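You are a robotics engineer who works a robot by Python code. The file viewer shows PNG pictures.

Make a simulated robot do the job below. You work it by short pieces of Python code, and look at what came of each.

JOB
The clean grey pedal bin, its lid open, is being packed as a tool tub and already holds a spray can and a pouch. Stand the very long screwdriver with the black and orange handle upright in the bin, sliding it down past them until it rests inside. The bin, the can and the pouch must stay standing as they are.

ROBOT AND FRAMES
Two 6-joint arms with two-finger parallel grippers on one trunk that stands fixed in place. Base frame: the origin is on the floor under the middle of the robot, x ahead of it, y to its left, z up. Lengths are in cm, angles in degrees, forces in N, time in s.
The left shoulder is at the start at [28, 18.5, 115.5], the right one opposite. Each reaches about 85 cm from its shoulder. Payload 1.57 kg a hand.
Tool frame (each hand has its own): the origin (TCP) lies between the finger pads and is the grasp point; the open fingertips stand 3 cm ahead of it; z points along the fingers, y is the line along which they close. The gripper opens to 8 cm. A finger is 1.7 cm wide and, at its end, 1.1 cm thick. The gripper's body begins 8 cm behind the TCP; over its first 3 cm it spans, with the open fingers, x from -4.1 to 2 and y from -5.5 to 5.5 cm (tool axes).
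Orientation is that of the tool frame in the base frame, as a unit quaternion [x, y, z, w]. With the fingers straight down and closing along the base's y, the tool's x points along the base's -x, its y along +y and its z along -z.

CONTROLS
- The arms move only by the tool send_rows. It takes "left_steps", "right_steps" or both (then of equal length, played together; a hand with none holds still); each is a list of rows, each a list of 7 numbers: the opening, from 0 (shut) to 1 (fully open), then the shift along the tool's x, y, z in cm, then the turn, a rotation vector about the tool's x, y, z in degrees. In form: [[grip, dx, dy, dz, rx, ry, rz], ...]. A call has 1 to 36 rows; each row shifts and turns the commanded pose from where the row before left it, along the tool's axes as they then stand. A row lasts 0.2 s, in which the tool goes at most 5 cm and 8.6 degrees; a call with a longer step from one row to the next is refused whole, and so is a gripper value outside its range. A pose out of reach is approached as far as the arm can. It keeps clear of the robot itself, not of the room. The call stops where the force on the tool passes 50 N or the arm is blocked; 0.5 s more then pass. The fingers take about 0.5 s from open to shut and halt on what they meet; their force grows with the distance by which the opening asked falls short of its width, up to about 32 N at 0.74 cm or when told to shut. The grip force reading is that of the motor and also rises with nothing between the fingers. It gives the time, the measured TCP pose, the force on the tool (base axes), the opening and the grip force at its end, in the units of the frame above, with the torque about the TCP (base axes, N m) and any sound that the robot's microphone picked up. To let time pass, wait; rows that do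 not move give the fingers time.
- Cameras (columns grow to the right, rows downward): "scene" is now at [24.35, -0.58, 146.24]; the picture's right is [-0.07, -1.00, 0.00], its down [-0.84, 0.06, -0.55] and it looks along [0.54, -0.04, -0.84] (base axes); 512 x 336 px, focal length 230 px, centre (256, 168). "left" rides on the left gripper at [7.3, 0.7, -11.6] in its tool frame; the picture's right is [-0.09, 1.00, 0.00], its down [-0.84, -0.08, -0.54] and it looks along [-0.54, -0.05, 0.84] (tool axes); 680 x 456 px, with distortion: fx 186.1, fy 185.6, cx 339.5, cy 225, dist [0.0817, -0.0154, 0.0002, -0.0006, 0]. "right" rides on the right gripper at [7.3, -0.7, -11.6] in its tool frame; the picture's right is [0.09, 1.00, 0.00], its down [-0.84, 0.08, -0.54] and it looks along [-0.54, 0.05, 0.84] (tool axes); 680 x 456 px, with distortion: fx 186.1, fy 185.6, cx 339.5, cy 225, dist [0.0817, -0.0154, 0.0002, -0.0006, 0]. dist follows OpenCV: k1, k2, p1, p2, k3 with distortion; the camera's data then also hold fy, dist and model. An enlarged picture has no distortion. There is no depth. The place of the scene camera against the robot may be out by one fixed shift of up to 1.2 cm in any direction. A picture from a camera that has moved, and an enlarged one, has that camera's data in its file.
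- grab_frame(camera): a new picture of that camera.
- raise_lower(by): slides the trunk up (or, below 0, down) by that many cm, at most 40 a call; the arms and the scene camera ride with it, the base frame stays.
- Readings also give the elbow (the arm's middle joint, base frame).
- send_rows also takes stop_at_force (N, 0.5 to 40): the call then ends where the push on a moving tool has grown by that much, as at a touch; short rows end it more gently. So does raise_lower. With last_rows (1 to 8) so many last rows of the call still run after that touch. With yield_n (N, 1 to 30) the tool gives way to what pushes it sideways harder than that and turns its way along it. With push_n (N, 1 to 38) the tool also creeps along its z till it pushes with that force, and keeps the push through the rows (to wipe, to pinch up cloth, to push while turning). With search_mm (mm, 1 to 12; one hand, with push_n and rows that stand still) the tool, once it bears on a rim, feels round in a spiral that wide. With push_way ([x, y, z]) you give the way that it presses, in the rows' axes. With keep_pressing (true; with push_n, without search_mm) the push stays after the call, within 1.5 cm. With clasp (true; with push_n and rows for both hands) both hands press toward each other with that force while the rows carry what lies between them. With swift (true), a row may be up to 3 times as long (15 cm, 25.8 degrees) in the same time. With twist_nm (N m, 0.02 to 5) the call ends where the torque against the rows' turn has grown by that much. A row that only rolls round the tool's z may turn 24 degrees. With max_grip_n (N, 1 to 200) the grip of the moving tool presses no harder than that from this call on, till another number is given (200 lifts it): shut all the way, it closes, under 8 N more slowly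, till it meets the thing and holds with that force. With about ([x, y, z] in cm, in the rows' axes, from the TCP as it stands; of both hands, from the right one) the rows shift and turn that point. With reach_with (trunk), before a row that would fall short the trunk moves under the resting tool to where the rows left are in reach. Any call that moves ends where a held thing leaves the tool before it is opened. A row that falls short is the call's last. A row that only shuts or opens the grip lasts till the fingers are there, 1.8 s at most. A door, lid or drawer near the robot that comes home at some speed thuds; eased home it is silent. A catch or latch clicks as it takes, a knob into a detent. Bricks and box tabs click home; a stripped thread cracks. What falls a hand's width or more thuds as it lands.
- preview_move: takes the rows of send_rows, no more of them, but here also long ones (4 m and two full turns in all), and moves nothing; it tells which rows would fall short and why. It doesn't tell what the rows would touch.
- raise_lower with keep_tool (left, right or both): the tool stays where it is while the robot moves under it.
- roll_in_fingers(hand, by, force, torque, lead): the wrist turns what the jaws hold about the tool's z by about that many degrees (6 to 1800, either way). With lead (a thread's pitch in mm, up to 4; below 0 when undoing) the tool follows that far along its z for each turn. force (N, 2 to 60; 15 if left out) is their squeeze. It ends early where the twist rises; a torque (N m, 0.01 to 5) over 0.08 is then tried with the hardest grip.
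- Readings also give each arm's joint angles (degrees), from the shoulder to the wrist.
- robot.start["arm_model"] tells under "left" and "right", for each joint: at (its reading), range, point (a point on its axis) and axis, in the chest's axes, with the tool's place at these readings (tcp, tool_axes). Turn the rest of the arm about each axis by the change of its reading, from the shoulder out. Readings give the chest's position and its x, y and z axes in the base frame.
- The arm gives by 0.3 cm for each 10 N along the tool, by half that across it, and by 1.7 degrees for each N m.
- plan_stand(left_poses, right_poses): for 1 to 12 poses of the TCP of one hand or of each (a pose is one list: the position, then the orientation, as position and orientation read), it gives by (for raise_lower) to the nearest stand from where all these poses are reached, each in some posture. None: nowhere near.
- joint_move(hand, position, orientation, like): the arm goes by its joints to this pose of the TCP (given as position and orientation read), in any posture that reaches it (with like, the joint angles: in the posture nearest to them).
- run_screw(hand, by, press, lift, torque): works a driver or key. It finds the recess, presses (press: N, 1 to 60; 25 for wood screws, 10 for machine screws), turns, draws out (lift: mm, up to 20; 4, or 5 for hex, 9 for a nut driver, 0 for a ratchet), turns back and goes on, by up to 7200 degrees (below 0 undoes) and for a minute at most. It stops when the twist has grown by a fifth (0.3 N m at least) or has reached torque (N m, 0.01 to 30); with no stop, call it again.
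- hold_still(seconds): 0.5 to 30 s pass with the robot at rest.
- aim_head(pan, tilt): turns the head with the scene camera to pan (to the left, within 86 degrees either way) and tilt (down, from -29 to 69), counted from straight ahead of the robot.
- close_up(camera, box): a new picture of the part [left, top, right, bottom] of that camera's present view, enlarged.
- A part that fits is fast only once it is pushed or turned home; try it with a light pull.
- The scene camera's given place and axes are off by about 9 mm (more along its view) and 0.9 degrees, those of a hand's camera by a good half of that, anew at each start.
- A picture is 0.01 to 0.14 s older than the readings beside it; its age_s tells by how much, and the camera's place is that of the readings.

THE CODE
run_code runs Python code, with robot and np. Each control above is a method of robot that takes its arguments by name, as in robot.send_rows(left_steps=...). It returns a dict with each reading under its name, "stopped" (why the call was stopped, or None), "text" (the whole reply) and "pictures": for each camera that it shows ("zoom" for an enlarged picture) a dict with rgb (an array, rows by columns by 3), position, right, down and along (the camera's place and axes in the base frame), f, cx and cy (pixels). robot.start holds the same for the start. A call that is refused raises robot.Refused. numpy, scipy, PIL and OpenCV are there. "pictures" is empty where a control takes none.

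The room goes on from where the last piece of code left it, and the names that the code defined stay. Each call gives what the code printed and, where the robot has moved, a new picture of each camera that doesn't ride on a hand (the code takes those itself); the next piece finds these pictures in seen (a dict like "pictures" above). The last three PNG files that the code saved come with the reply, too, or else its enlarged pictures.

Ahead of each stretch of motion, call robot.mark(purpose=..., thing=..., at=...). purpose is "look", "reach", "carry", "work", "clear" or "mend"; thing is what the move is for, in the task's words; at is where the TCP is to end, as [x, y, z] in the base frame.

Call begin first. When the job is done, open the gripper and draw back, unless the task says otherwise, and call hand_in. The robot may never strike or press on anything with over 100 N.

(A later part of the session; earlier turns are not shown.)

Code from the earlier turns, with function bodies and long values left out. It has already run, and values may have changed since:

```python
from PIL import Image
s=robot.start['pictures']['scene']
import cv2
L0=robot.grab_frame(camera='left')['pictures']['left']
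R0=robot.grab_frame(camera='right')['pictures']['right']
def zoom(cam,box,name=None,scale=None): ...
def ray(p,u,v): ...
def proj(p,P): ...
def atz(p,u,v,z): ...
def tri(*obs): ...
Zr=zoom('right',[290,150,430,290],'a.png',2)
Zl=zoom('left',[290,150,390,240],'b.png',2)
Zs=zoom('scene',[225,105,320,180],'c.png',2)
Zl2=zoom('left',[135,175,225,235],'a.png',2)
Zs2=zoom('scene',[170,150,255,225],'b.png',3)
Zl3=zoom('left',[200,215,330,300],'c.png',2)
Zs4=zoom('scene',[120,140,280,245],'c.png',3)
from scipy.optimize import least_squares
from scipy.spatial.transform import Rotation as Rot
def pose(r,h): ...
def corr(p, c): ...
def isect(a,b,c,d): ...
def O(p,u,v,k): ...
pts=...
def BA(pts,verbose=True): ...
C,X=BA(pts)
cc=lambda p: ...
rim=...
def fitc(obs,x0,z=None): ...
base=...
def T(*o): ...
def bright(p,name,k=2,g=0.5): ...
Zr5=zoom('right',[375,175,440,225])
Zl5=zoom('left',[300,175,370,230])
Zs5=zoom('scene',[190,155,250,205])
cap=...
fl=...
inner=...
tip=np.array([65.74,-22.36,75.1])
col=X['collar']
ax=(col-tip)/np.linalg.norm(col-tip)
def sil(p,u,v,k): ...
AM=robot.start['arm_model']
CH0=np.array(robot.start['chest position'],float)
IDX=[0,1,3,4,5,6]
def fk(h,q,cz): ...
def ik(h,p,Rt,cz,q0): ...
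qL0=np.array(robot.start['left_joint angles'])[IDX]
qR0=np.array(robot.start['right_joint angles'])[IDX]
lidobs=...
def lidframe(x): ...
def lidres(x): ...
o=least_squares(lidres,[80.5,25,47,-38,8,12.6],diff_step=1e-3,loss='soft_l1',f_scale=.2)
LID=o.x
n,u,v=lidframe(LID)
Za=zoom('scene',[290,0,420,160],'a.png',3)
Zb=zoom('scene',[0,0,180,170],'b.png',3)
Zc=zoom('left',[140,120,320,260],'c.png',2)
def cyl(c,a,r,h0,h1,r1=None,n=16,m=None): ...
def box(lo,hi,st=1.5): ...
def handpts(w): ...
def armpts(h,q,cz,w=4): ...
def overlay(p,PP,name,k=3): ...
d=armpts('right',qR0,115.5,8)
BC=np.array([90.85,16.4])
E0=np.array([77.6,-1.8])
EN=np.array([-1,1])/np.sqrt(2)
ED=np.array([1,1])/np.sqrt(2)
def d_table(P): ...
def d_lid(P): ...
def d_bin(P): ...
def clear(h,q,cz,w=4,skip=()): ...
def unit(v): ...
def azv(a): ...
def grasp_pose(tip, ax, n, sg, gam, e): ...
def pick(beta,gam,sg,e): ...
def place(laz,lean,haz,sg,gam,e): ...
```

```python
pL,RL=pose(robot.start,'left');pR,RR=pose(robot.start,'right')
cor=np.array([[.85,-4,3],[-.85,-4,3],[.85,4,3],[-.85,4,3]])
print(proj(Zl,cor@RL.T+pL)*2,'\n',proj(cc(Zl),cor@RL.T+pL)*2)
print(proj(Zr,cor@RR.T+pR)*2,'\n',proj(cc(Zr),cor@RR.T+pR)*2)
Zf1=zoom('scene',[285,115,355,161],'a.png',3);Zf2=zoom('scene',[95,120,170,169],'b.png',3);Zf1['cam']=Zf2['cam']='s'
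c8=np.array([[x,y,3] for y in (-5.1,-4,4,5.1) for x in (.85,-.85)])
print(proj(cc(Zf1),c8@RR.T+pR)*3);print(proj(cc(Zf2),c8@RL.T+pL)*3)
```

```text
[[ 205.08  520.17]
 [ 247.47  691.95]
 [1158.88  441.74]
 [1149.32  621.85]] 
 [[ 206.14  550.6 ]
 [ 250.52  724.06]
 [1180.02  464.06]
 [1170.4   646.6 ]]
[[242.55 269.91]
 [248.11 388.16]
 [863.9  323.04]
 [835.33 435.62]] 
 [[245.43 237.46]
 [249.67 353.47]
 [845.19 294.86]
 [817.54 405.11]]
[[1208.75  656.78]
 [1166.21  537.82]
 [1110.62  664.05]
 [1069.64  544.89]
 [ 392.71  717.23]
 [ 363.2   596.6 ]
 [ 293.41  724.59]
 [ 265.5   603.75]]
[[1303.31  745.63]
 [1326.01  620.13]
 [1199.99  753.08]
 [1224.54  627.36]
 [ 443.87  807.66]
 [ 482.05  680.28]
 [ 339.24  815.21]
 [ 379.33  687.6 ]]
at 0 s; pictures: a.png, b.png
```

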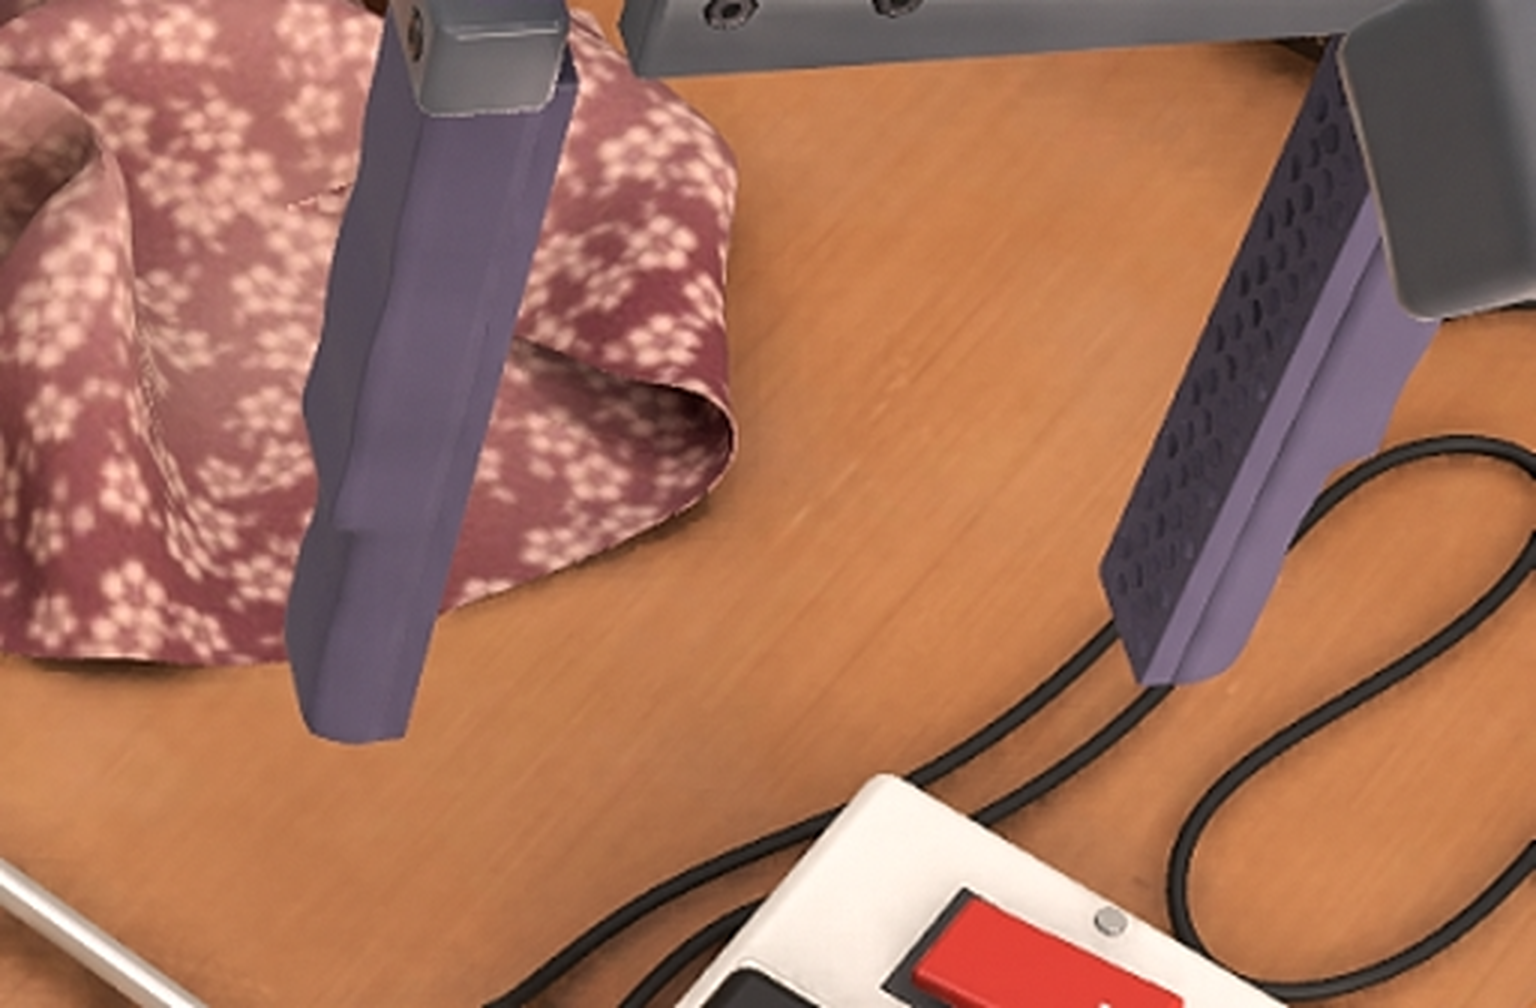

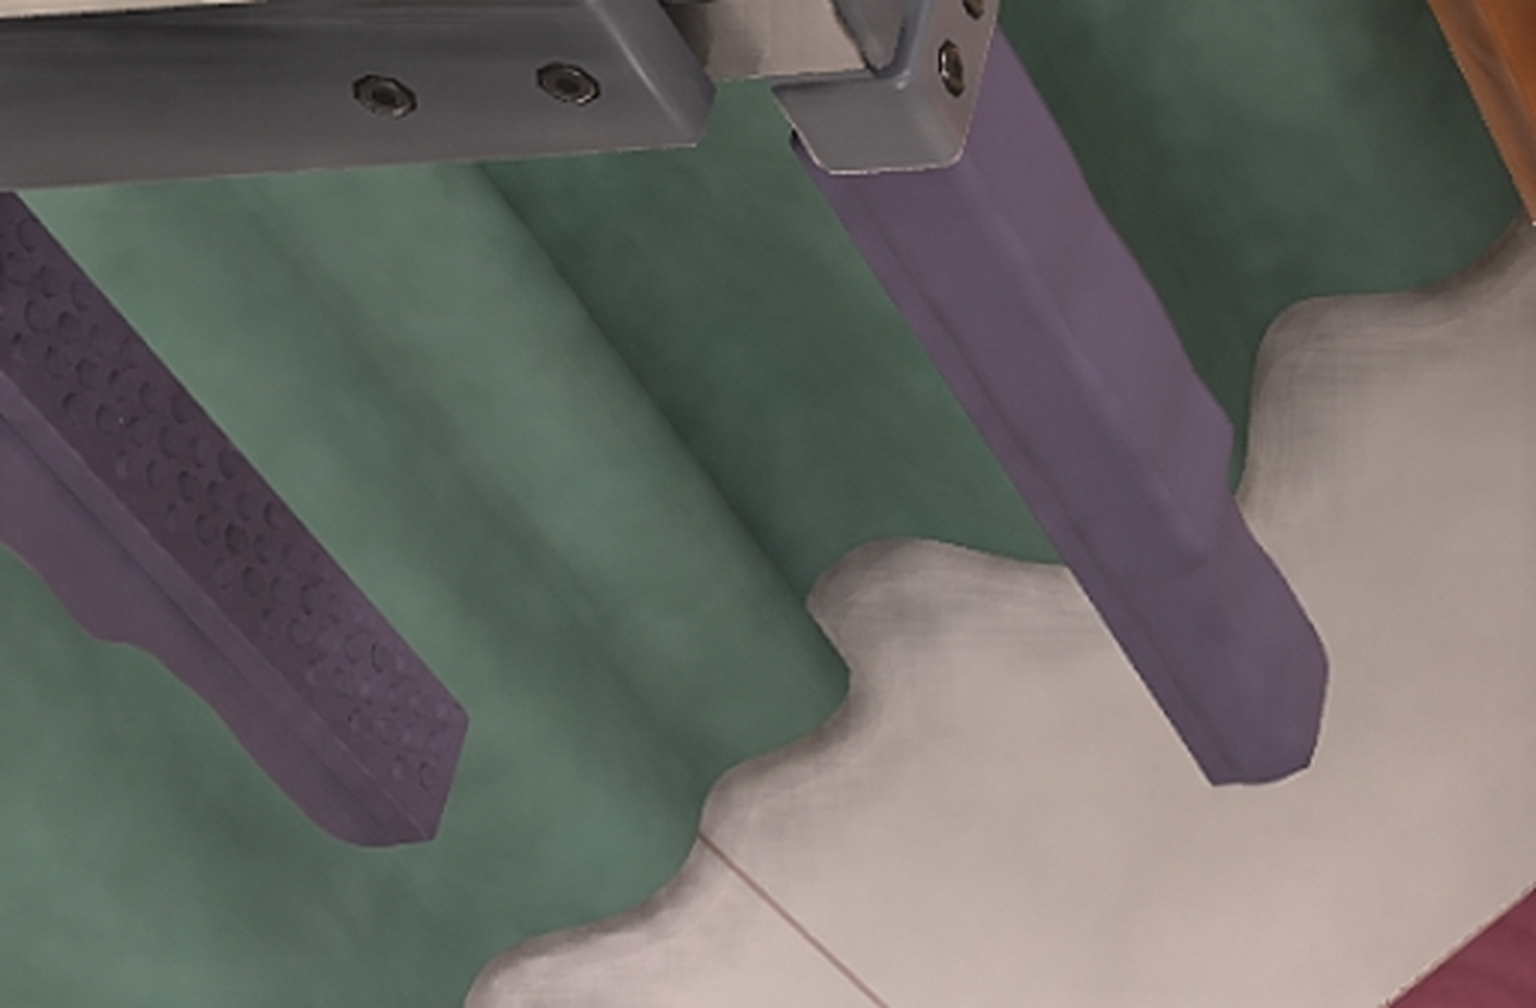

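```python
# tool-frame features: (hand, name, signs, obs)
tf=[]
for (sx,sy),o_ in [((1,-1),O(Zf1,1142,683,3)),((-1,-1),O(Zf1,1100,570,3)),((1,1),O(Zf1,406,737,3)),
                   ((1,-1),O(Zr,210,232,2)),((-1,-1),O(Zr,215,340,2)),((1,1),O(Zr,824,294,2)),((-1,1),O(Zr,799,400,2))]: tf.append((pR,RR,'tip',sx,sy,o_))
for (sx,sy),o_ in [((1,-1),O(Zf2,1214,784,3)),((1,1),O(Zf2,434,839,3)),((-1,1),O(Zf2,468,718,3)),
                   ((1,-1),O(Zl,201,491,2)),((-1,-1),O(Zl,245,668,2)),((1,1),O(Zl,1236,400,2)),((-1,1),O(Zl,1221,580,2))]: tf.append((pL,RL,'tip',sx,sy,o_))
for nm,sy,o_ in [('so',-1,O(L0,402,740,2)),('si',-1,O(L0,535,729,2)),('si',1,O(L0,866,714,2)),('so',1,O(L0,1018,713,2)),('so',-1,O(Zf2,568,83,3)),('si',-1,O(Zf2,385,96,3))]: tf.append((pL,RL,nm,1,sy,o_))
for nm,sy,o_ in [('so',-1,O(R0,414,611,2)),('si',-1,O(R0,526,615,2)),('si',1,O(R0,776,632,2)),('so',1,O(R0,877,641,2)),('so',1,O(Zf1,731,10,3))]: tf.append((pR,RR,nm,1,sy,o_))
def BA2(pts,tf):
    names=list(pts);X0=np.array([tri(*pts[n][0])[0] for n in names])
    sig={'s':np.array([.8,.8,1.1,.6,.6,.6]),'l':np.array([.35,.35,.5,.35,.35,.35]),'r':np.array([.35,.35,.5,.35,.35,.35])}
    def unpack(x): return {'s':x[:6],'l':x[6:12],'r':x[12:18]},x[25:].reshape(-1,3),{'tip':x[18:21],'so':x[[21,22,24]],'si':x[[21,23,24]]}
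    def res(x,v=False):
        C,X,F=unpack(x);r=[C[k]/sig[k] for k in C];r.append((F['tip']-[.85,4,3])/[.05,.03,.1])
        for n,P in zip(names,X):
            for p,u,v_ in pts[n][0]:
                r.append((proj(corr(p,C[p['cam']]),P)[0]-[u,v_])/p['f']/0.0015)
            if pts[n][1] is not None: r.append([(P[2]-pts[n][1])/0.1])
        for p0,R0_,nm,sx,sy,(p,u,v_) in tf:
            P=p0+R0_@(F[nm]*[sx,sy,1]);dd=np.linalg.norm(P-p['position'])
            e=(proj(corr(p,C[p['cam']]),P)[0]-[u,v_])/p['f']*dd;r.append(e/0.07)
            if v: print(nm,p['cam'],e)
        return np.concatenate(r)
    o=least_squares(res,np.r_[np.zeros(18),.85,4,3,2,3.5,2,-8.5,X0.ravel()],loss='soft_l1',f_scale=2)
    C,X,F=unpack(o.x);print(C,F,o.cost);res(o.x,True)
    for n,P in zip(names,X): print(n,P,tri(*[(corr(p,C[p['cam']]),u,v) for p,u,v in pts[n][0]])[1])
    return C,dict(zip(names,X)),F
C,X,F=BA2(pts,tf)
print(fitc(rim,[85,10,12,30])[0],fitc(base,[85,10,12,0])[0],fitc(cap,[85,20,2.5,18])[0],fitc(fl,[90,16,11,2])[0])
```

```text
{'s': array([-0.08,  0.24,  0.9 , -0.5 ,  0.07,  1.12]), 'l': array([-0.22,  0.23,  0.95,  0.22, -0.22,  0.66]), 'r': array([ 0.57,  0.52, -0.5 , -0.2 , -0.21, -0.45])} {'tip': array([0.81, 4.07, 3.01]), 'so': array([ 1.9 ,  3.37, -8.86]), 'si': array([ 1.9 ,  1.85, -8.86])} 39.74710240769397
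tip s [-0.01 -0.01]
tip s [ 0.02 -0.03]
tip s [0.03 0.01]
tip r [0.01 0.01]
tip r [0.03 0.05]
tip r [-0.01 -0.05]
tip r [-0.01 -0.06]
tip s [-0.05 -0.02]
tip s [-0.    0.01]
tip s [ 0.02 -0.01]
tip l [0.01 0.03]
tip l [0.02 0.01]
tip l [-0.04 -0.03]
tip l [-0.01  0.01]
so l [0.02 0.04]
si l [0.01 0.01]
si l [-0.   -0.01]
so l [-0.   -0.02]
so s [0.01 0.01]
si s [0. 0.]
so r [-0.    0.01]
si r [0.01 0.01]
si r [ 0.02 -0.02]
so r [ 0.02 -0.02]
so s [0.01 0.01]
A [67.03 23.64 -0.  ] [0.04, 0.07, 0.02]
B [25.03 66.43 -0.01] [0.0, 0.0]
s1 [ 67.84 108.62  -0.  ] [0.05, 0.05]
s2 [ 72.76 113.44   0.  ] [0.01, 0.01]
D [108.94 -18.95   0.01] [0.0, 0.0]
screw [31.84 25.1  21.71] [0.03, 0.03]
plug [ 70.12 -12.5   75.2 ] [0.02, 0.02, 0.0]
cloth [ 81.01 -12.52  74.82] [0.02, 0.08, 0.08]
tipstart [ 66.73 -21.35  75.36] [0.02, 0.02, 0.02]
paper [88.51  8.71 75.08] [0.03, 0.03]
pouch [99.57  8.68 18.94] [0.11, 0.11]
collar [83.61 -5.75 76.22] [0.0, 0.0]
cablebend [ 69.61 -22.05  76.64] [0.46, 0.18, 0.51]
[90.72 16.1  12.2  34.84] [90.84 16.25 12.55  0.46] [86.06 21.15  2.46 17.9 ] [90.7  16.16 11.8   2.78]
at 0 s; pictures: none, as the robot has not moved
```

```python
from scipy.spatial.transform import Slerp
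ts=X['tipstart'];col=X['collar'];ax=unit(col-ts)
def onaxis(p,u,v,P0,a):
    o,d=ray(cc(p),u,v);t=np.linalg.lstsq(np.c_[a,-d],o-P0,rcond=None)[0];return P0+a*t[0]
tip=onaxis(Zl2,318/2,432/2,ts,ax);print('tip',tip,ax,np.linalg.norm(col-tip))
for u,v in [(232,112),(270,137),(300,168),(180,180),(215,207),(260,233),(180,122)]: print((u,v),sil(Zs,u,v,2))
for u,v in [(895,718),(825,750),(855,797),(885,824)]: print((u,v),sil(Zr,u,v,2))
o=least_squares(lidres,LID,diff_step=1e-3,loss='soft_l1',f_scale=.2);LID=o.x;print('lid',LID)
ed=np.array([atz(cc(p),u,v,74.9) for p,u,v in [(Zs,0,100),(Zs,150,205),(Zs,340,334),(Zl2,240/2,0),(Zl2,1359/2,630/2),(Zl3,878/2,352/2),(Zl3,1359/2,620/2)]]);print(ed,(ed[:,:2]-E0)@EN)
BC=np.array([90.75,16.15])
def ease(n):
    t=np.arange(1,n+1)/n;a=0.25;v=1/(1-a)
    return np.where(t<a,v*t*t/(2*a),np.where(t>1-a,1-v*(1-t)**2/(2*a),v*(t-a/2)))
def rows_from(p,Rm,poses):
    rows=[]
    for p2,R2,g in poses:
        rows.append([float(g),*map(float,Rm.T@(p2-p)),*map(float,np.degrees(Rot.from_matrix(Rm.T@R2).as_rotvec()))]);p,Rm=p2,R2
    return rows
def lin(p0,R0_,p1,R1,g0,g1,n):
    sl=Slerp([0,1],Rot.from_matrix([R0_,R1]));return [(p0+(p1-p0)*t,sl(min(t,1)).as_matrix(),g0+(g1-g0)*t) for t in ease(n)]
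def mx(rows): a=np.array(rows);return np.linalg.norm(a[:,1:4],axis=1).max(),np.linalg.norm(a[:,4:],axis=1).max()
def trace(h,poses,cz,q,w=4,every=3,skip=()):
    for i,(p,Rm,g) in enumerate(poses):
        q,err=ik(h,p,Rm,cz,q)
        if i%every==0 or i==len(poses)-1: print(i,p,q.round(0),round(err,2),clear(h,q,cz,w,skip))
    return q
for beta,gam in [(12,3),(12,6),(13,6),(15,8)]:
    p,Rt=pick(beta,gam,33.7,1.0);q,err=ik('left',p,Rt,101,[-10,70,40,-10,70,-130]);print(beta,gam,p,q,round(err,2))
pg,Rg=pick(12,5,33.7,1.0)
P1=pg-Rg[:,2]*10+np.r_[EN*4,14.5];print(P1)
posL=lin(pL,RL,P1,Rg,1,0.68,25);rowsL=rows_from(pL,RL,posL)
PRk=np.array([52.5,-6,104.3]);RRk=Rot.from_euler('z',25,degrees=True).as_matrix()@RR
posR=lin(pR,RR,PRk,RRk,1,1,25);rowsR=rows_from(pR,RR,posR);print(mx(rowsL),mx(rowsR))
q=trace('left',posL,115.5,qL0);qr=trace('right',posR,115.5,qR0,8,12)
for cz in range(100,50,-5): print(cz,clear('right',qr,cz,8))
print('cabinet',atz(cc(Zc),513/2,138/2,0),'leg',atz(cc(Zc),820/2,133/2,0),atz(cc(Zc),862/2,168/2,0))
print(robot.preview_move(left_steps=rowsL,right_steps=rowsR)['text'])
```

```text
tip [ 65.92 -22.1   75.32] [0.73 0.68 0.04] 24.102940503926956
(232, 112) [34.7  -2.02]
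(270, 137) [32.38 -2.09]
(300, 168) [30.27 -1.74]
(180, 180) [34.93  1.83]
(215, 207) [32.66  1.89]
(260, 233) [30.06  1.64]
(180, 122) [36.66 -0.29]
(895, 718) [31.24  1.72]
(825, 750) [30.21 -1.61]
(855, 797) [33.39 -1.96]
(885, 824) [35.8  -1.72]
lid [ 81.06  24.78  47.2  -41.58   3.95  12.31]
[[ 90.82  11.07  74.9 ]
 [ 77.57  -1.75  74.9 ]
 [ 63.6  -15.68  74.9 ]
 [ 59.14 -19.33  74.9 ]
 [ 71.45  -7.1   74.9 ]
 [ 83.36   4.55  74.9 ]
 [ 95.19  16.42  74.9 ]] [-0.24  0.06  0.09  0.66  0.6   0.42  0.45]
12 3 [90.39  1.09 78.54] [ -12.96   72.89   37.36    8.59   60.58 -128.45] 0.0
12 6 [90.47  1.16 78.53] [ -11.99   76.6    29.56   10.99   66.67 -129.85] 0.0
13 6 [90.44  1.18 78.53] [ -11.76   74.87   33.43   11.93   63.86 -130.95] 0.0
15 8 [90.45  1.28 78.5 ] [ -10.67   74.47   34.82   15.34   63.02 -133.98] 0.0
[ 86.58   5.83 102.81]
(np.float64(1.886577244990669), np.float64(7.368145071178736)) (np.float64(0.7232182888542971), np.float64(1.333333333333335))
0 [ 56.47  23.56 107.23] [ 10.   4. 131.  -0.  45. -11.] 0.0 {'table': (42.3, 'finger'), 'lid': (49.0, 'finger'), 'bin': (73.2, 'finger')}
3 [ 58.4   22.42 106.95] [  7.   7. 129.   0.  44. -17.] 0.0 {'table': (40.8, 'finger'), 'lid': (47.8, 'finger'), 'bin': (72.5, 'finger')}
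6 [ 62.59  19.96 106.33] [  3.  12. 123.   1.  42. -32.] 0.0 {'table': (37.6, 'finger'), 'lid': (45.8, 'finger'), 'bin': (70.7, 'finger')}
9 [ 67.43  17.11 105.62] [ -1.  19. 115.   2.  41. -51.] 0.0 {'table': (34.2, 'finger'), 'lid': (44.3, 'finger'), 'bin': (69.1, 'finger')}
12 [ 72.27  14.26 104.91] [ -4.  26. 105.   5.  42. -72.] 0.0 {'table': (30.5, 'finger'), 'lid': (43.4, 'finger'), 'bin': (67.9, 'finger')}
15 [ 77.1   11.41 104.2 ] [ -6.  33.  94.   7.  45. -94.] 0.0 {'table': (28.0, 'finger'), 'lid': (42.9, 'finger'), 'bin': (66.7, 'finger')}
18 [ 81.93   8.57 103.49] [  -7.   42.   79.   10.   51. -115.] 0.0 {'table': (26.3, 'finger'), 'lid': (42.5, 'finger'), 'bin': (65.7, 'finger')}
21 [ 85.42   6.51 102.98] [  -8.   50.   64.   11.   58. -130.] 0.0 {'table': (25.0, 'finger'), 'lid': (42.9, 'finger'), 'bin': (65.2, 'finger')}
24 [ 86.58   5.83 102.81] [  -9.   53.   58.   11.   61. -134.] 0.0 {'table': (24.7, 'finger'), 'lid': (43.1, 'finger'), 'bin': (65.0, 'finger')}
0 [ 57.9  -18.38 104.34] [ -0.   9. 132.  -0.  39.   0.] 0.0 {'table': (26.8, 'finger'), 'lid': (57.5, 'finger'), 'bin': (74.0, 'finger')}
12 [ 55.07 -11.88 104.32] [-14.   7. 136.   0.  38.   1.] 0.0 {'table': (27.1, 'finger'), 'lid': (55.4, 'finger'), 'bin': (73.6, 'finger')}
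24 [ 52.5  -6.  104.3] [-27.   6. 137.   0.  37.   2.] 0.0 {'table': (28.5, 'finger'), 'lid': (54.4, 'finger'), 'bin': (73.8, 'finger')}
100 {'table': (14.9, 'finger'), 'lid': (42.6, 'finger'), 'bin': (60.1, 'finger')}
95 {'table': (11.6, 'finger'), 'lid': (39.2, 'finger'), 'bin': (55.8, 'finger')}
90 {'table': (9.8, 'finger'), 'lid': (36.1, 'finger'), 'bin': (51.7, 'finger')}
85 {'table': (9.1, 'finger'), 'lid': (33.3, 'finger'), 'bin': (47.8, 'finger')}
80 {'table': (8.5, 'body'), 'lid': (30.9, 'finger'), 'bin': (44.1, 'finger')}
75 {'table': (8.2, 'body'), 'lid': (29.0, 'finger'), 'bin': (40.7, 'finger')}
70 {'table': (8.2, 'body'), 'lid': (27.7, 'finger'), 'bin': (37.6, 'finger')}
65 {'table': (9.6, 'wrist'), 'lid': (26.4, 'body'), 'bin': (35.0, 'finger')}
60 {'table': (9.6, 'wrist'), 'lid': (24.8, 'body'), 'bin': (32.9, 'finger')}
55 {'table': (10.2, 'wrist'), 'lid': (23.8, 'body'), 'bin': (31.5, 'finger')}
cabinet [ 60.11 -52.27   0.  ] leg [ 62.52 -25.06   0.  ] [ 65.73 -22.29   0.  ]
every row is in reach
at 0 s; pictures: scene
```

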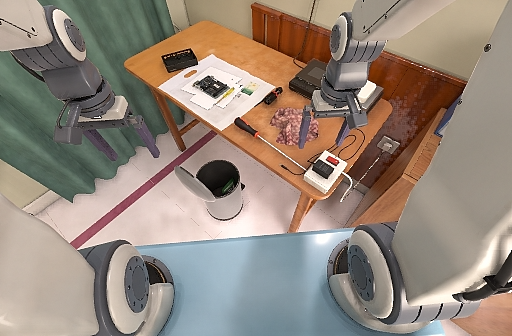

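```python
pg,Rg=pick(12,5,33.3,1.0)
P1=pg-Rg[:,2]*10+np.r_[EN*4,14.5]
posL=lin(pL,RL,P1,Rg,1,0.70,24);rowsL=rows_from(pL,RL,posL)
PRk=np.array([49.7,-10.3,106]);RRk=Rot.from_euler('z',20,degrees=True).as_matrix()@RR
posR=lin(pR,RR,PRk,RRk,1,1,24);rowsR=rows_from(pR,RR,posR);print(mx(rowsL),mx(rowsR))
qr,err=ik('right',PRk,RRk,115.5,qR0);print(qr,err,min(clear('right',qr,cz,8)['table'] for cz in range(100,50,-3)))
pv=robot.preview_move(left_steps=rowsL,right_steps=rowsR)['text'];print(pv)
if 'every row is in reach' in pv:
    robot.mark(purpose='reach',thing='very long screwdriver',at=[float(v) for v in P1])
    r=robot.send_rows(left_steps=rowsL,right_steps=rowsR);print(r['text']);print(P1,Rot.from_matrix(Rg).as_quat())
    L1=robot.grab_frame(camera='left')['pictures']['left'];L1['cam']='l'
    Image.fromarray(L1['rgb']).resize((1360,912),Image.LANCZOS).save('a.png')
    u,v=proj(cc(L1),np.r_[BC,20])[0];print(u,v)
    Z1b=zoom('left',[int(u-57),int(v-38),int(u+57),int(v+38)]);Z1b['cam']='l';bright(Z1b,'b.png',2,0.55)
    u,v=proj(cc(L1),tip+ax*30)[0];print(u,v)
    Z1h=zoom('left',[int(u-66),int(v-44),int(u+66),int(v+44)],'c.png',2);Z1h['cam']='l'
```

```text
(np.float64(1.9590560502534857), np.float64(7.675151115811199)) (np.float64(0.6488853215274879), np.float64(1.1111111111111134))
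[-20.82  -3.14 143.07   0.    40.07   0.81] 1.1494201753184658e-09 (7.0, 'body')
every row is in reach
time: 5.3
left_position: [86.12, 5.52, 102.88]
left_orientation: [0.927, 0.359, 0.016, 0.107]
left_force: [0.4, -0.3, 0.4]
left_torque: [0.01, -0.02, -0.03]
left_grip_width: 5.62
left_finger_force: 0.0
left_joint angles: [-8.9, 52.4, 0.0, 59.9, 11.1, 60.3, -133.6]
left_elbow: [55.94, 14.03, 132.57]
right_position: [49.71, -10.24, 105.92]
right_orientation: [-0.171, 0.985, -0.001, -0.001]
right_force: [-0.7, 0.3, -1.1]
right_torque: [0.0, -0.01, -0.03]
right_grip_width: 7.99
right_finger_force: 0.1
right_joint angles: [-20.9, -2.9, 0.0, 142.9, -0.4, 40.0, 1.5]
right_elbow: [30.06, -17.81, 148.58]
left joints allow a turn about the tool's z of: [30.0, -300.0]
right joints allow a turn about the tool's z of: [170.0, -170.0]
trunk travel left (down, up): [-75.0, 24.0]
chest position: [28.01, -0.06, 115.5]
chest axes: [[1.0, 0.0, -0.0001], [0.0, 1.0, 0.0], [0.0001, 0.0, 1.0]]
head pan, tilt: [-4.1, 56.9]
[ 86.28   5.56 102.79] [0.93 0.36 0.01 0.11]
277.85103085037673 84.31279017720348
345.9634405880677 158.4354829826247
at 5 s; pictures: scene, a.png, b.png, c.png
```

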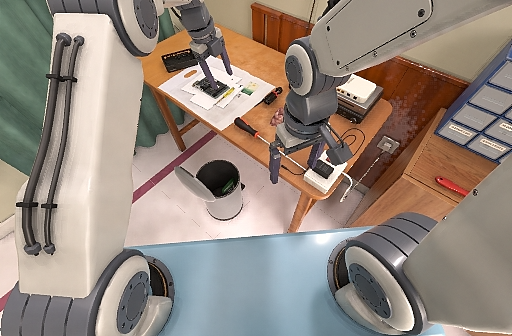

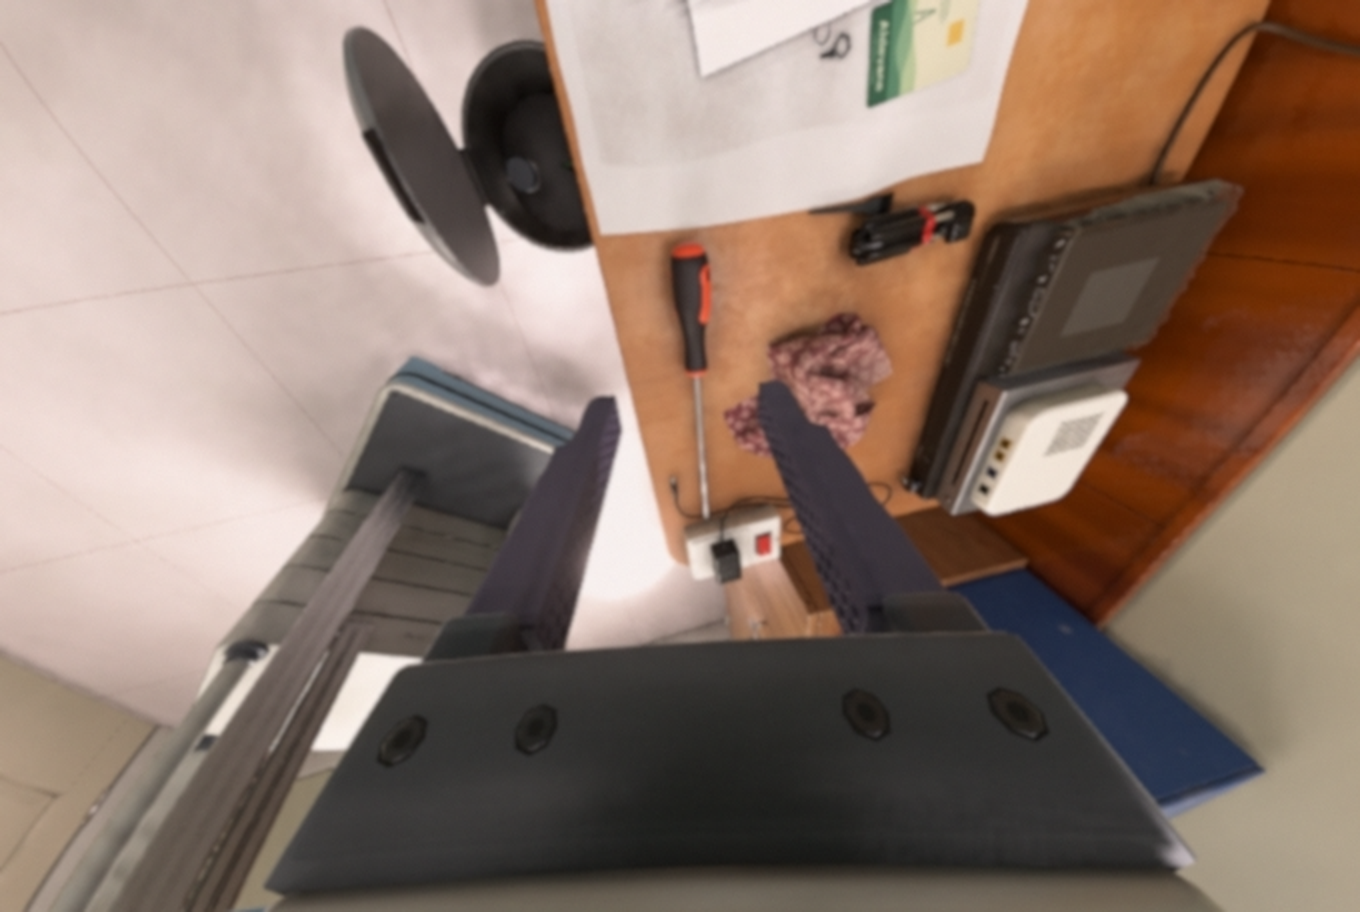

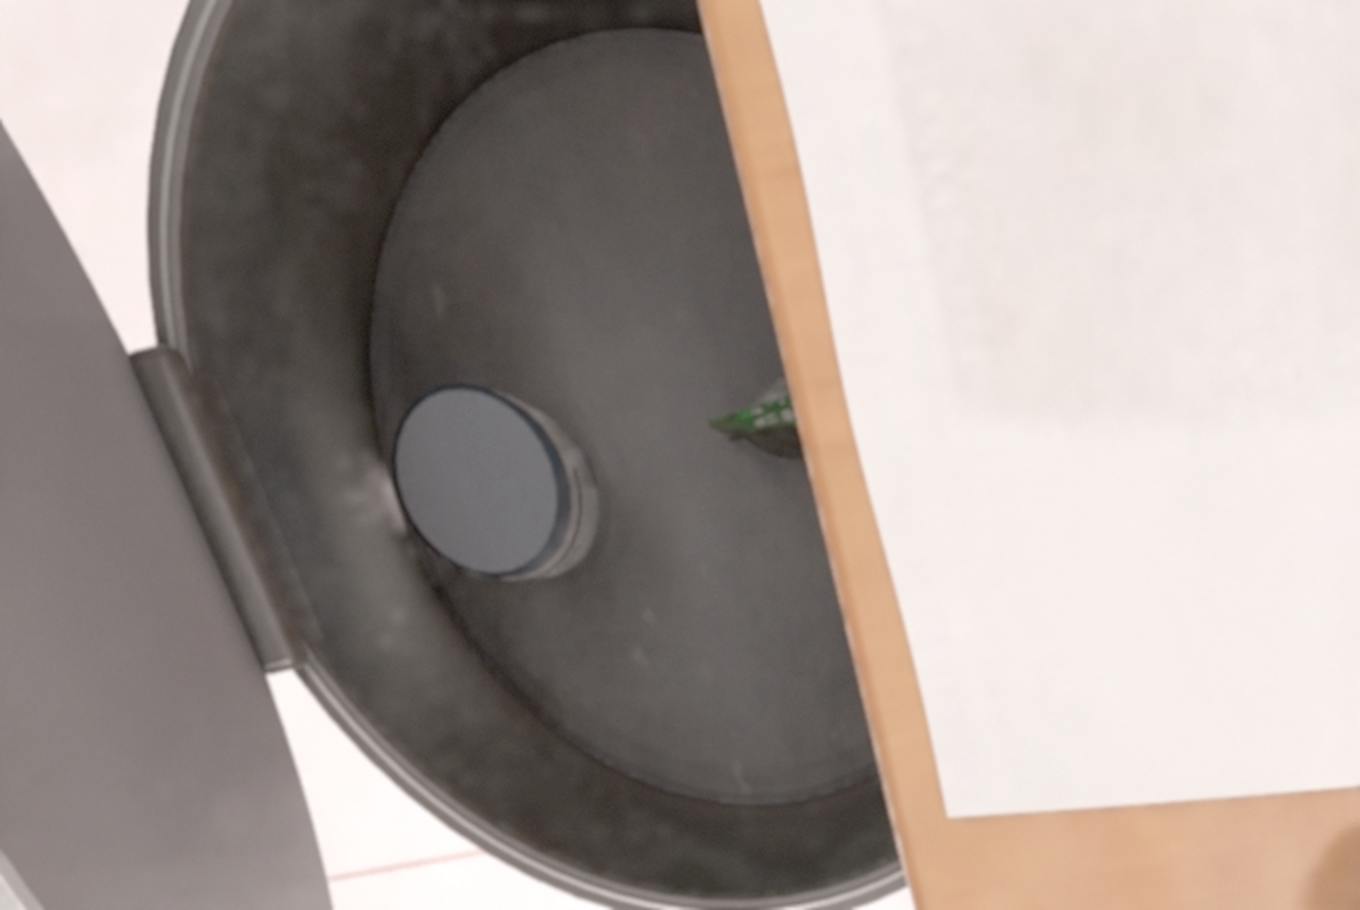

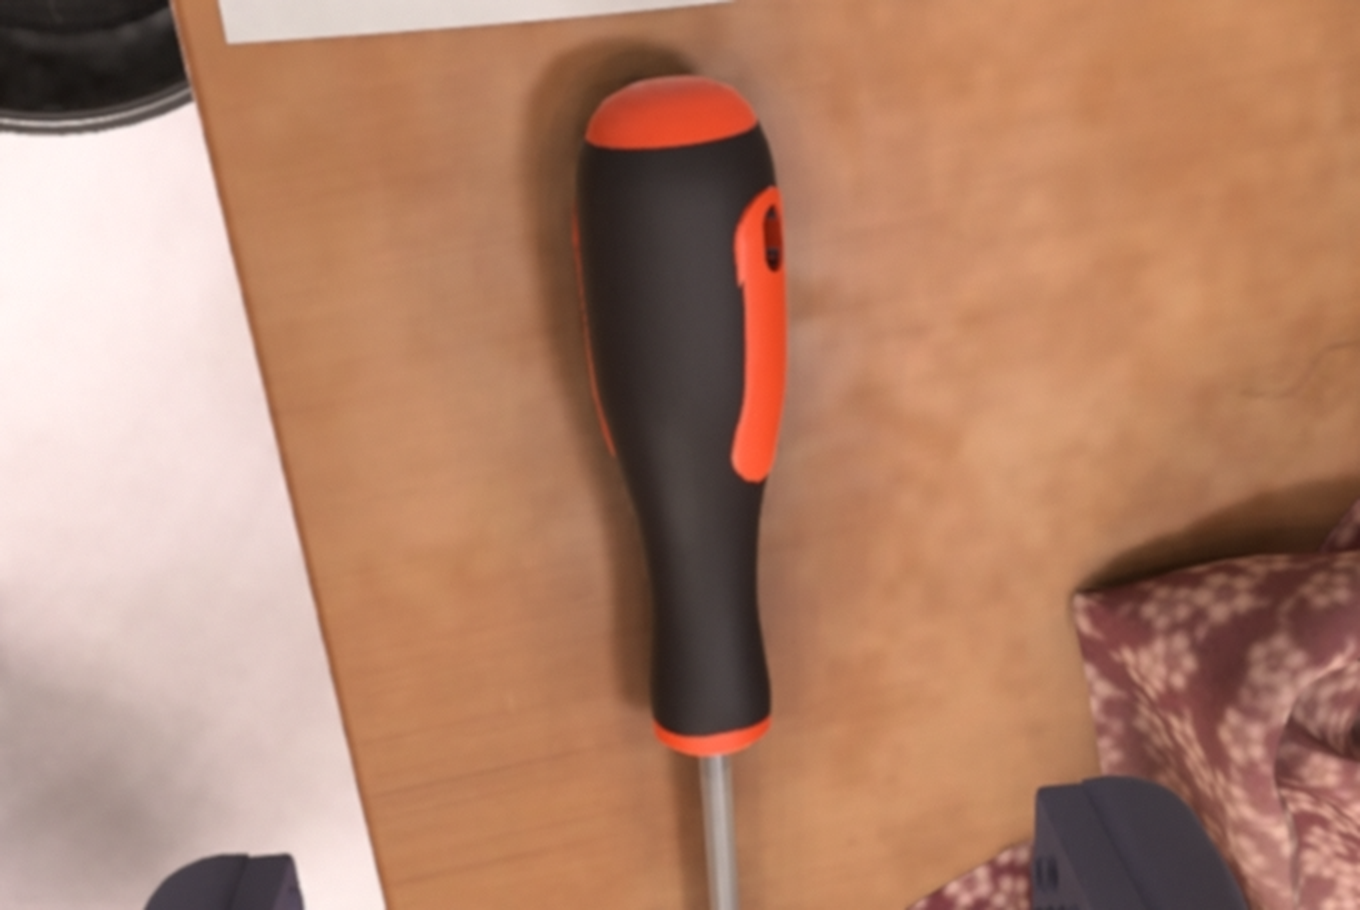

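```python
print('paper',T(O(Z1h,228,43,2),O(Zs,52,231,2),O(Zl3,1064,482,2)))
print('pouch c2',T(O(Z1b,710,424,2),O(Zs5,806,702,3),O(Zr5,463,386,2),O(Zl5,637,312,2)))
cap2=cap+[O(Z1b,u,v,2) for u,v in [(395,465),(410,410),(460,387),(520,410),(557,490),(540,555),(490,574),(420,535)]]
print('cap',fitc(cap2,[85,20,2.5,18]))
fl2=[O(Z1b,u,v,2) for u,v in [(700,33),(620,28),(520,65),(430,145),(375,290),(375,400),(450,620),(560,735),(740,803),(870,775)]]
print('floor',fitc(fl+fl2,[90,16,11,2]))
rim2=[O(Z1b,u,v,2) for u,v in [(188,0),(152,150),(153,320),(300,680),(400,790),(520,870),(900,888)]]
print('rim',fitc(rim+rim2,[90,16,12,34]))
for u,v in [(775,385),(797,456),(745,440),(598,500)]: print([atz(cc(Z1b),u/2,v/2,z) for z in (2.5,8)])
for u,v in [(680,75),(587,135),(757,125),(577,190),(777,185),(582,300),(787,300),(602,420),(779,420),(648,560),(757,560),(652,715),(771,715),(702,780),(729,780),(712,905),(738,905)]: print((u,v),sil(Z1h,u,v,2))
robot.mark(purpose='reach',thing='very long screwdriver',at=[float(v) for v in P1-[0,0,14.5]])
r=robot.raise_lower(by=-14.5);print(r['text'])
L2=robot.grab_frame(camera='left')['pictures']['left'];L2['cam']='l'
Image.fromarray(L2['rgb']).resize((1360,912),Image.LANCZOS).save('a.png')
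u,v=proj(cc(L2),tip+ax*29)[0];print(u,v)
Z2h=zoom('left',[int(u-120),int(v-80),int(u+120),int(v+80)],'c.png',2);Z2h['cam']='l'
```

```text
paper (array([88.7 ,  8.68, 74.9 ]), [0.02, 0.05, 0.06])
pouch c2 (array([91.59, 15.95, 18.56]), [0.1, 0.04, 0.13, 0.18])
cap (array([85.99, 21.07,  2.45, 18.08]), array([-0.06,  0.02,  0.07,  0.04,  0.03,  0.04,  0.01, -0.15, -0.03,
        0.01,  0.  , -0.05, -0.03, -0.03,  0.08, -0.01,  0.04,  0.01,
        0.02]))
floor (array([91.33, 16.32, 11.85,  1.64]), array([-0.06,  0.02, -0.04, -0.1 ,  0.22,  0.33, -0.01, -0.12, -0.14,
       -0.17,  0.06,  0.06,  0.13,  0.07,  0.07, -0.08,  0.01,  0.03,
       -0.03,  0.09, -0.04, -0.14, -0.19]))
rim (array([90.98, 16.19, 12.27, 34.41]), array([ 0.07,  0.19,  0.19,  0.11, -0.02, -0.11, -0.14, -0.04,  0.16,
        0.16,  0.13,  0.06,  0.04, -0.02, -0.11, -0.31, -0.26,  0.01,
        0.02,  0.02, -0.12,  0.22,  0.12,  0.07, -0.07, -0.08, -0.17,
       -0.12]))
[array([94.41, 15.31,  2.5 ]), array([94.21, 15.13,  8.  ])]
[array([92.98, 13.65,  2.5 ]), array([92.84, 13.55,  8.  ])]
[array([92.27, 15.41,  2.5 ]), array([92.17, 15.22,  8.  ])]
[array([87.39, 18.85,  2.5 ]), array([87.53, 18.49,  8.  ])]
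(680, 75) [36.38 -0.31]
(587, 135) [35.62  1.38]
(757, 125) [35.49 -1.58]
(577, 190) [34.77  1.65]
(777, 185) [34.51 -1.88]
(582, 300) [32.94  1.77]
(787, 300) [32.58 -1.96]
(602, 420) [30.76  1.63]
(779, 420) [30.44 -1.71]
(648, 560) [27.95  1.01]
(757, 560) [27.75 -1.14]
(652, 715) [24.65  1.22]
(771, 715) [24.41 -1.25]
(702, 780) [23.04  0.29]
(729, 780) [22.98 -0.28]
(712, 905) [19.95  0.3 ]
(738, 905) [19.89 -0.28]
time: 7.8
left_position: [86.11, 5.55, 88.56]
left_orientation: [0.928, 0.357, 0.016, 0.107]
left_force: [-0.6, -0.2, 0.3]
left_torque: [0.02, -0.02, -0.02]
left_grip_width: 5.62
left_finger_force: 0.0
left_joint angles: [-8.9, 52.4, 0.0, 60.1, 11.2, 60.2, -134.1]
left_elbow: [56.06, 14.08, 118.18]
right_position: [49.82, -10.31, 91.52]
right_orientation: [-0.171, 0.985, -0.001, 0.0]
right_force: [-0.1, -0.4, 0.5]
right_torque: [-0.01, 0.0, 0.0]
right_grip_width: 7.99
right_finger_force: 0.0
right_joint angles: [-20.9, -2.9, 0.0, 142.9, -0.4, 40.0, 1.4]
right_elbow: [29.69, -17.71, 134.29]
trunk travel left (down, up): [-60.5, 38.5]
chest position: [28.05, -0.11, 101.07]
chest axes: [[1.0, 0.0, -0.0001], [0.0, 1.0, 0.0], [0.0001, 0.0, 1.0]]
head pan, tilt: [-4.0, 56.9]
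373.3238422451028 192.23679153164233
at 8 s; pictures: scene, a.png, c.png
```

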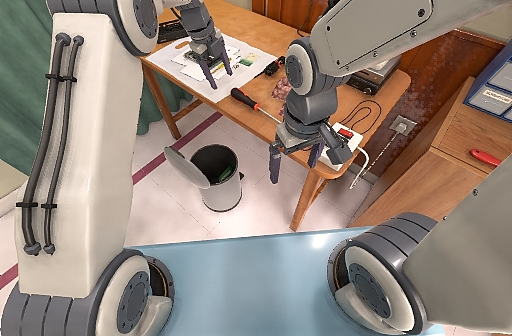

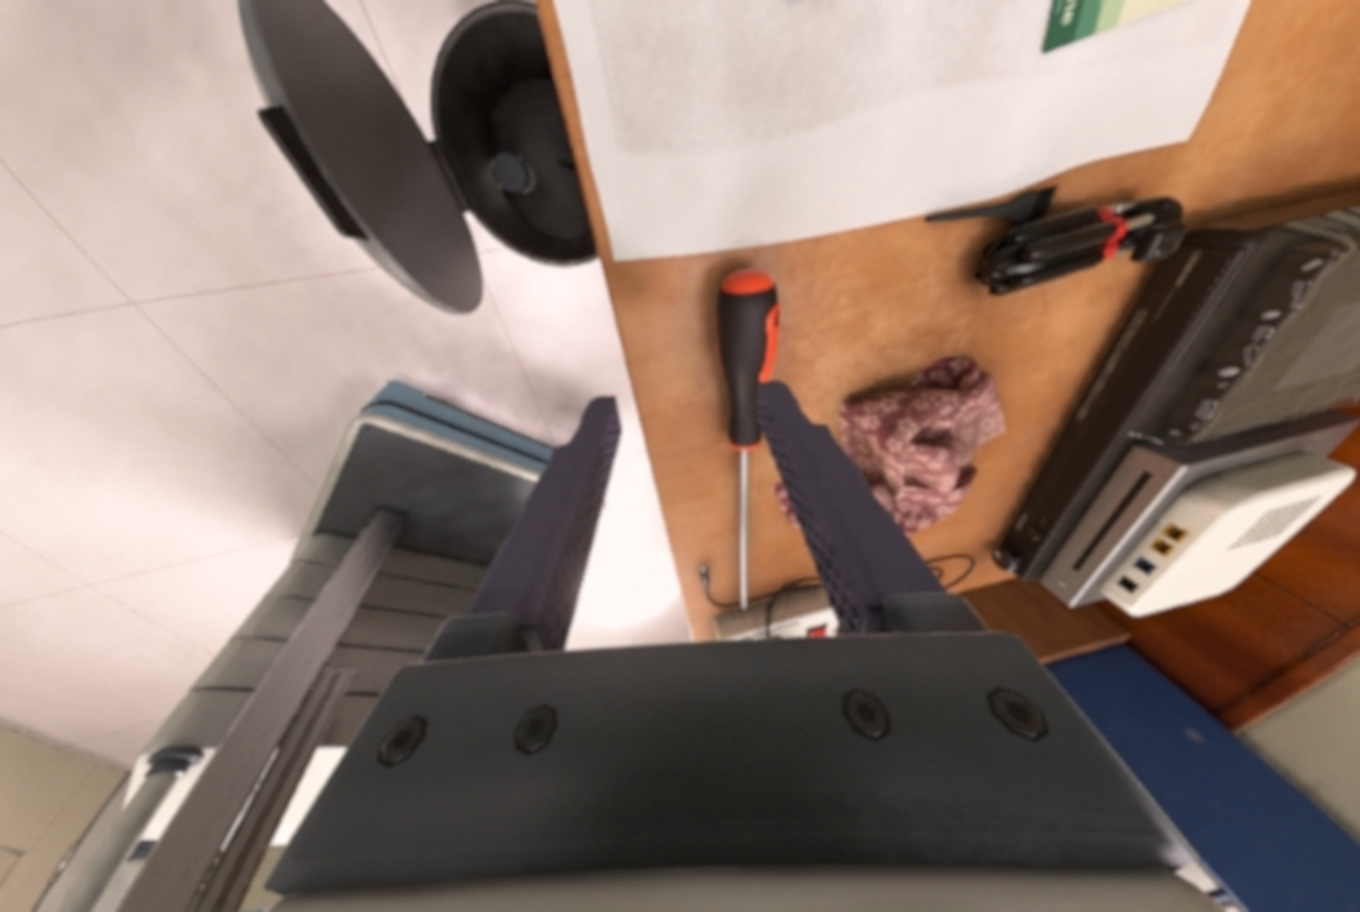

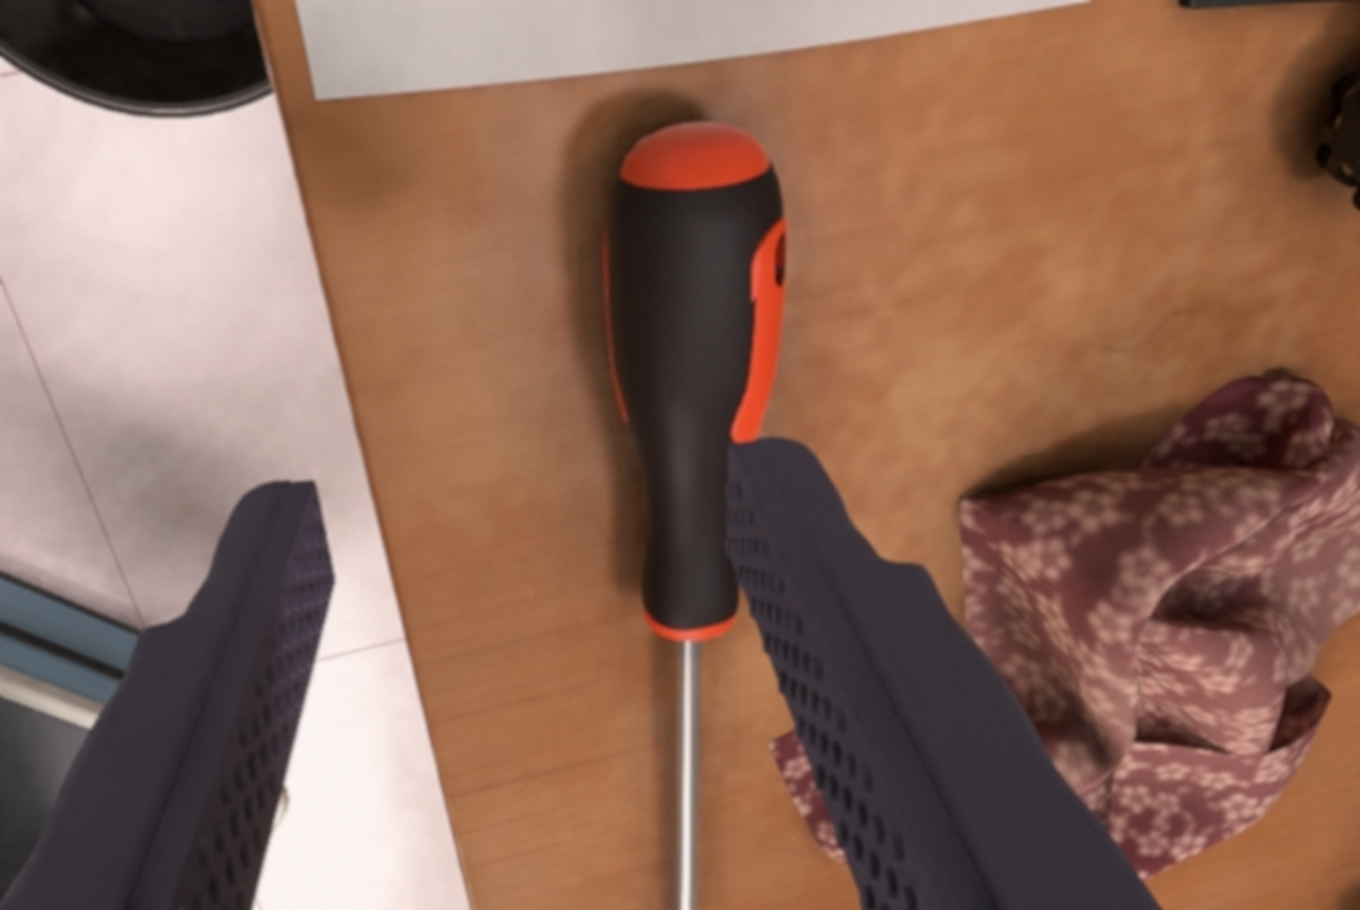

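```python
for u,v in [(695,121),(620,175),(771,165),(611,230),(785,228),(606,290),(782,290),(612,350),(774,360),(644,610),(738,610),(678,680),(700,680),(676,900),(698,900)]: print((u,v),sil(Z2h,u,v,2))
print('paper',T(O(Z2h,316,100,2),O(Z1h,228,43,2),O(Zs,52,231,2),O(Zl3,1064,482,2)))
print('paper 2 views',T(O(Z2h,316,100,2),O(Z1h,228,43,2)))
print('cloth',T(O(Z2h,770,742,2),O(Zr,630,559,2),O(Zs,540,328,2),O(Zl3,249,333,2)))
print('cloth b',T(O(Z2h,960,500,2),O(Z1h,1074,595,2),O(Zs,488,177,2)))
Zs6=zoom('scene',[190,50,290,125],'a.png',3);Zs6['cam']='s'
pL,RL=pose(r,'left')
c4=np.array([[x,y,3] for y in (-2.87,2.87) for x in (.81,-.81)])
print(proj(cc(Zs6),c4@RL.T+pL)*3, proj(cc(Z2h),c4@RL.T+pL)*2)
print(proj(cc(Zs6),[X['paper'],X['collar']])*3)
```

```text
(695, 121) [36.34  0.03]
(620, 175) [35.44  1.56]
(771, 165) [35.42 -1.49]
(611, 230) [34.35  1.79]
(785, 228) [34.17 -1.83]
(606, 290) [33.07  1.95]
(782, 290) [32.86 -1.83]
(612, 350) [31.67  1.88]
(774, 360) [31.26 -1.74]
(644, 610) [24.25  1.33]
(738, 610) [24.23 -1.14]
(678, 680) [21.74  0.44]
(700, 680) [21.75 -0.17]
(676, 900) [12.07  0.56]
(698, 900) [12.11 -0.17]
paper (array([88.62,  8.71, 74.98]), [0.1, 0.11, 0.03, 0.05])
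paper 2 views (array([88.66,  8.79, 75.67]), [0.1, 0.1])
cloth (array([ 80.89, -12.45,  74.94]), [0.14, 0.11, 0.11, 0.05])
cloth b (array([ 90.05, -11.29,  74.96]), [0.11, 0.11, 0.01])
[[416.81 477.93]
 [463.42 506.45]
 [588.76 317.74]
 [636.21 344.28]] [[316.68 475.35]
 [338.45 576.36]
 [731.34 433.44]
 [730.48 538.91]]
[[ 437.78  715.6 ]
 [1004.97  775.23]]
at 8 s; pictures: a.png
```

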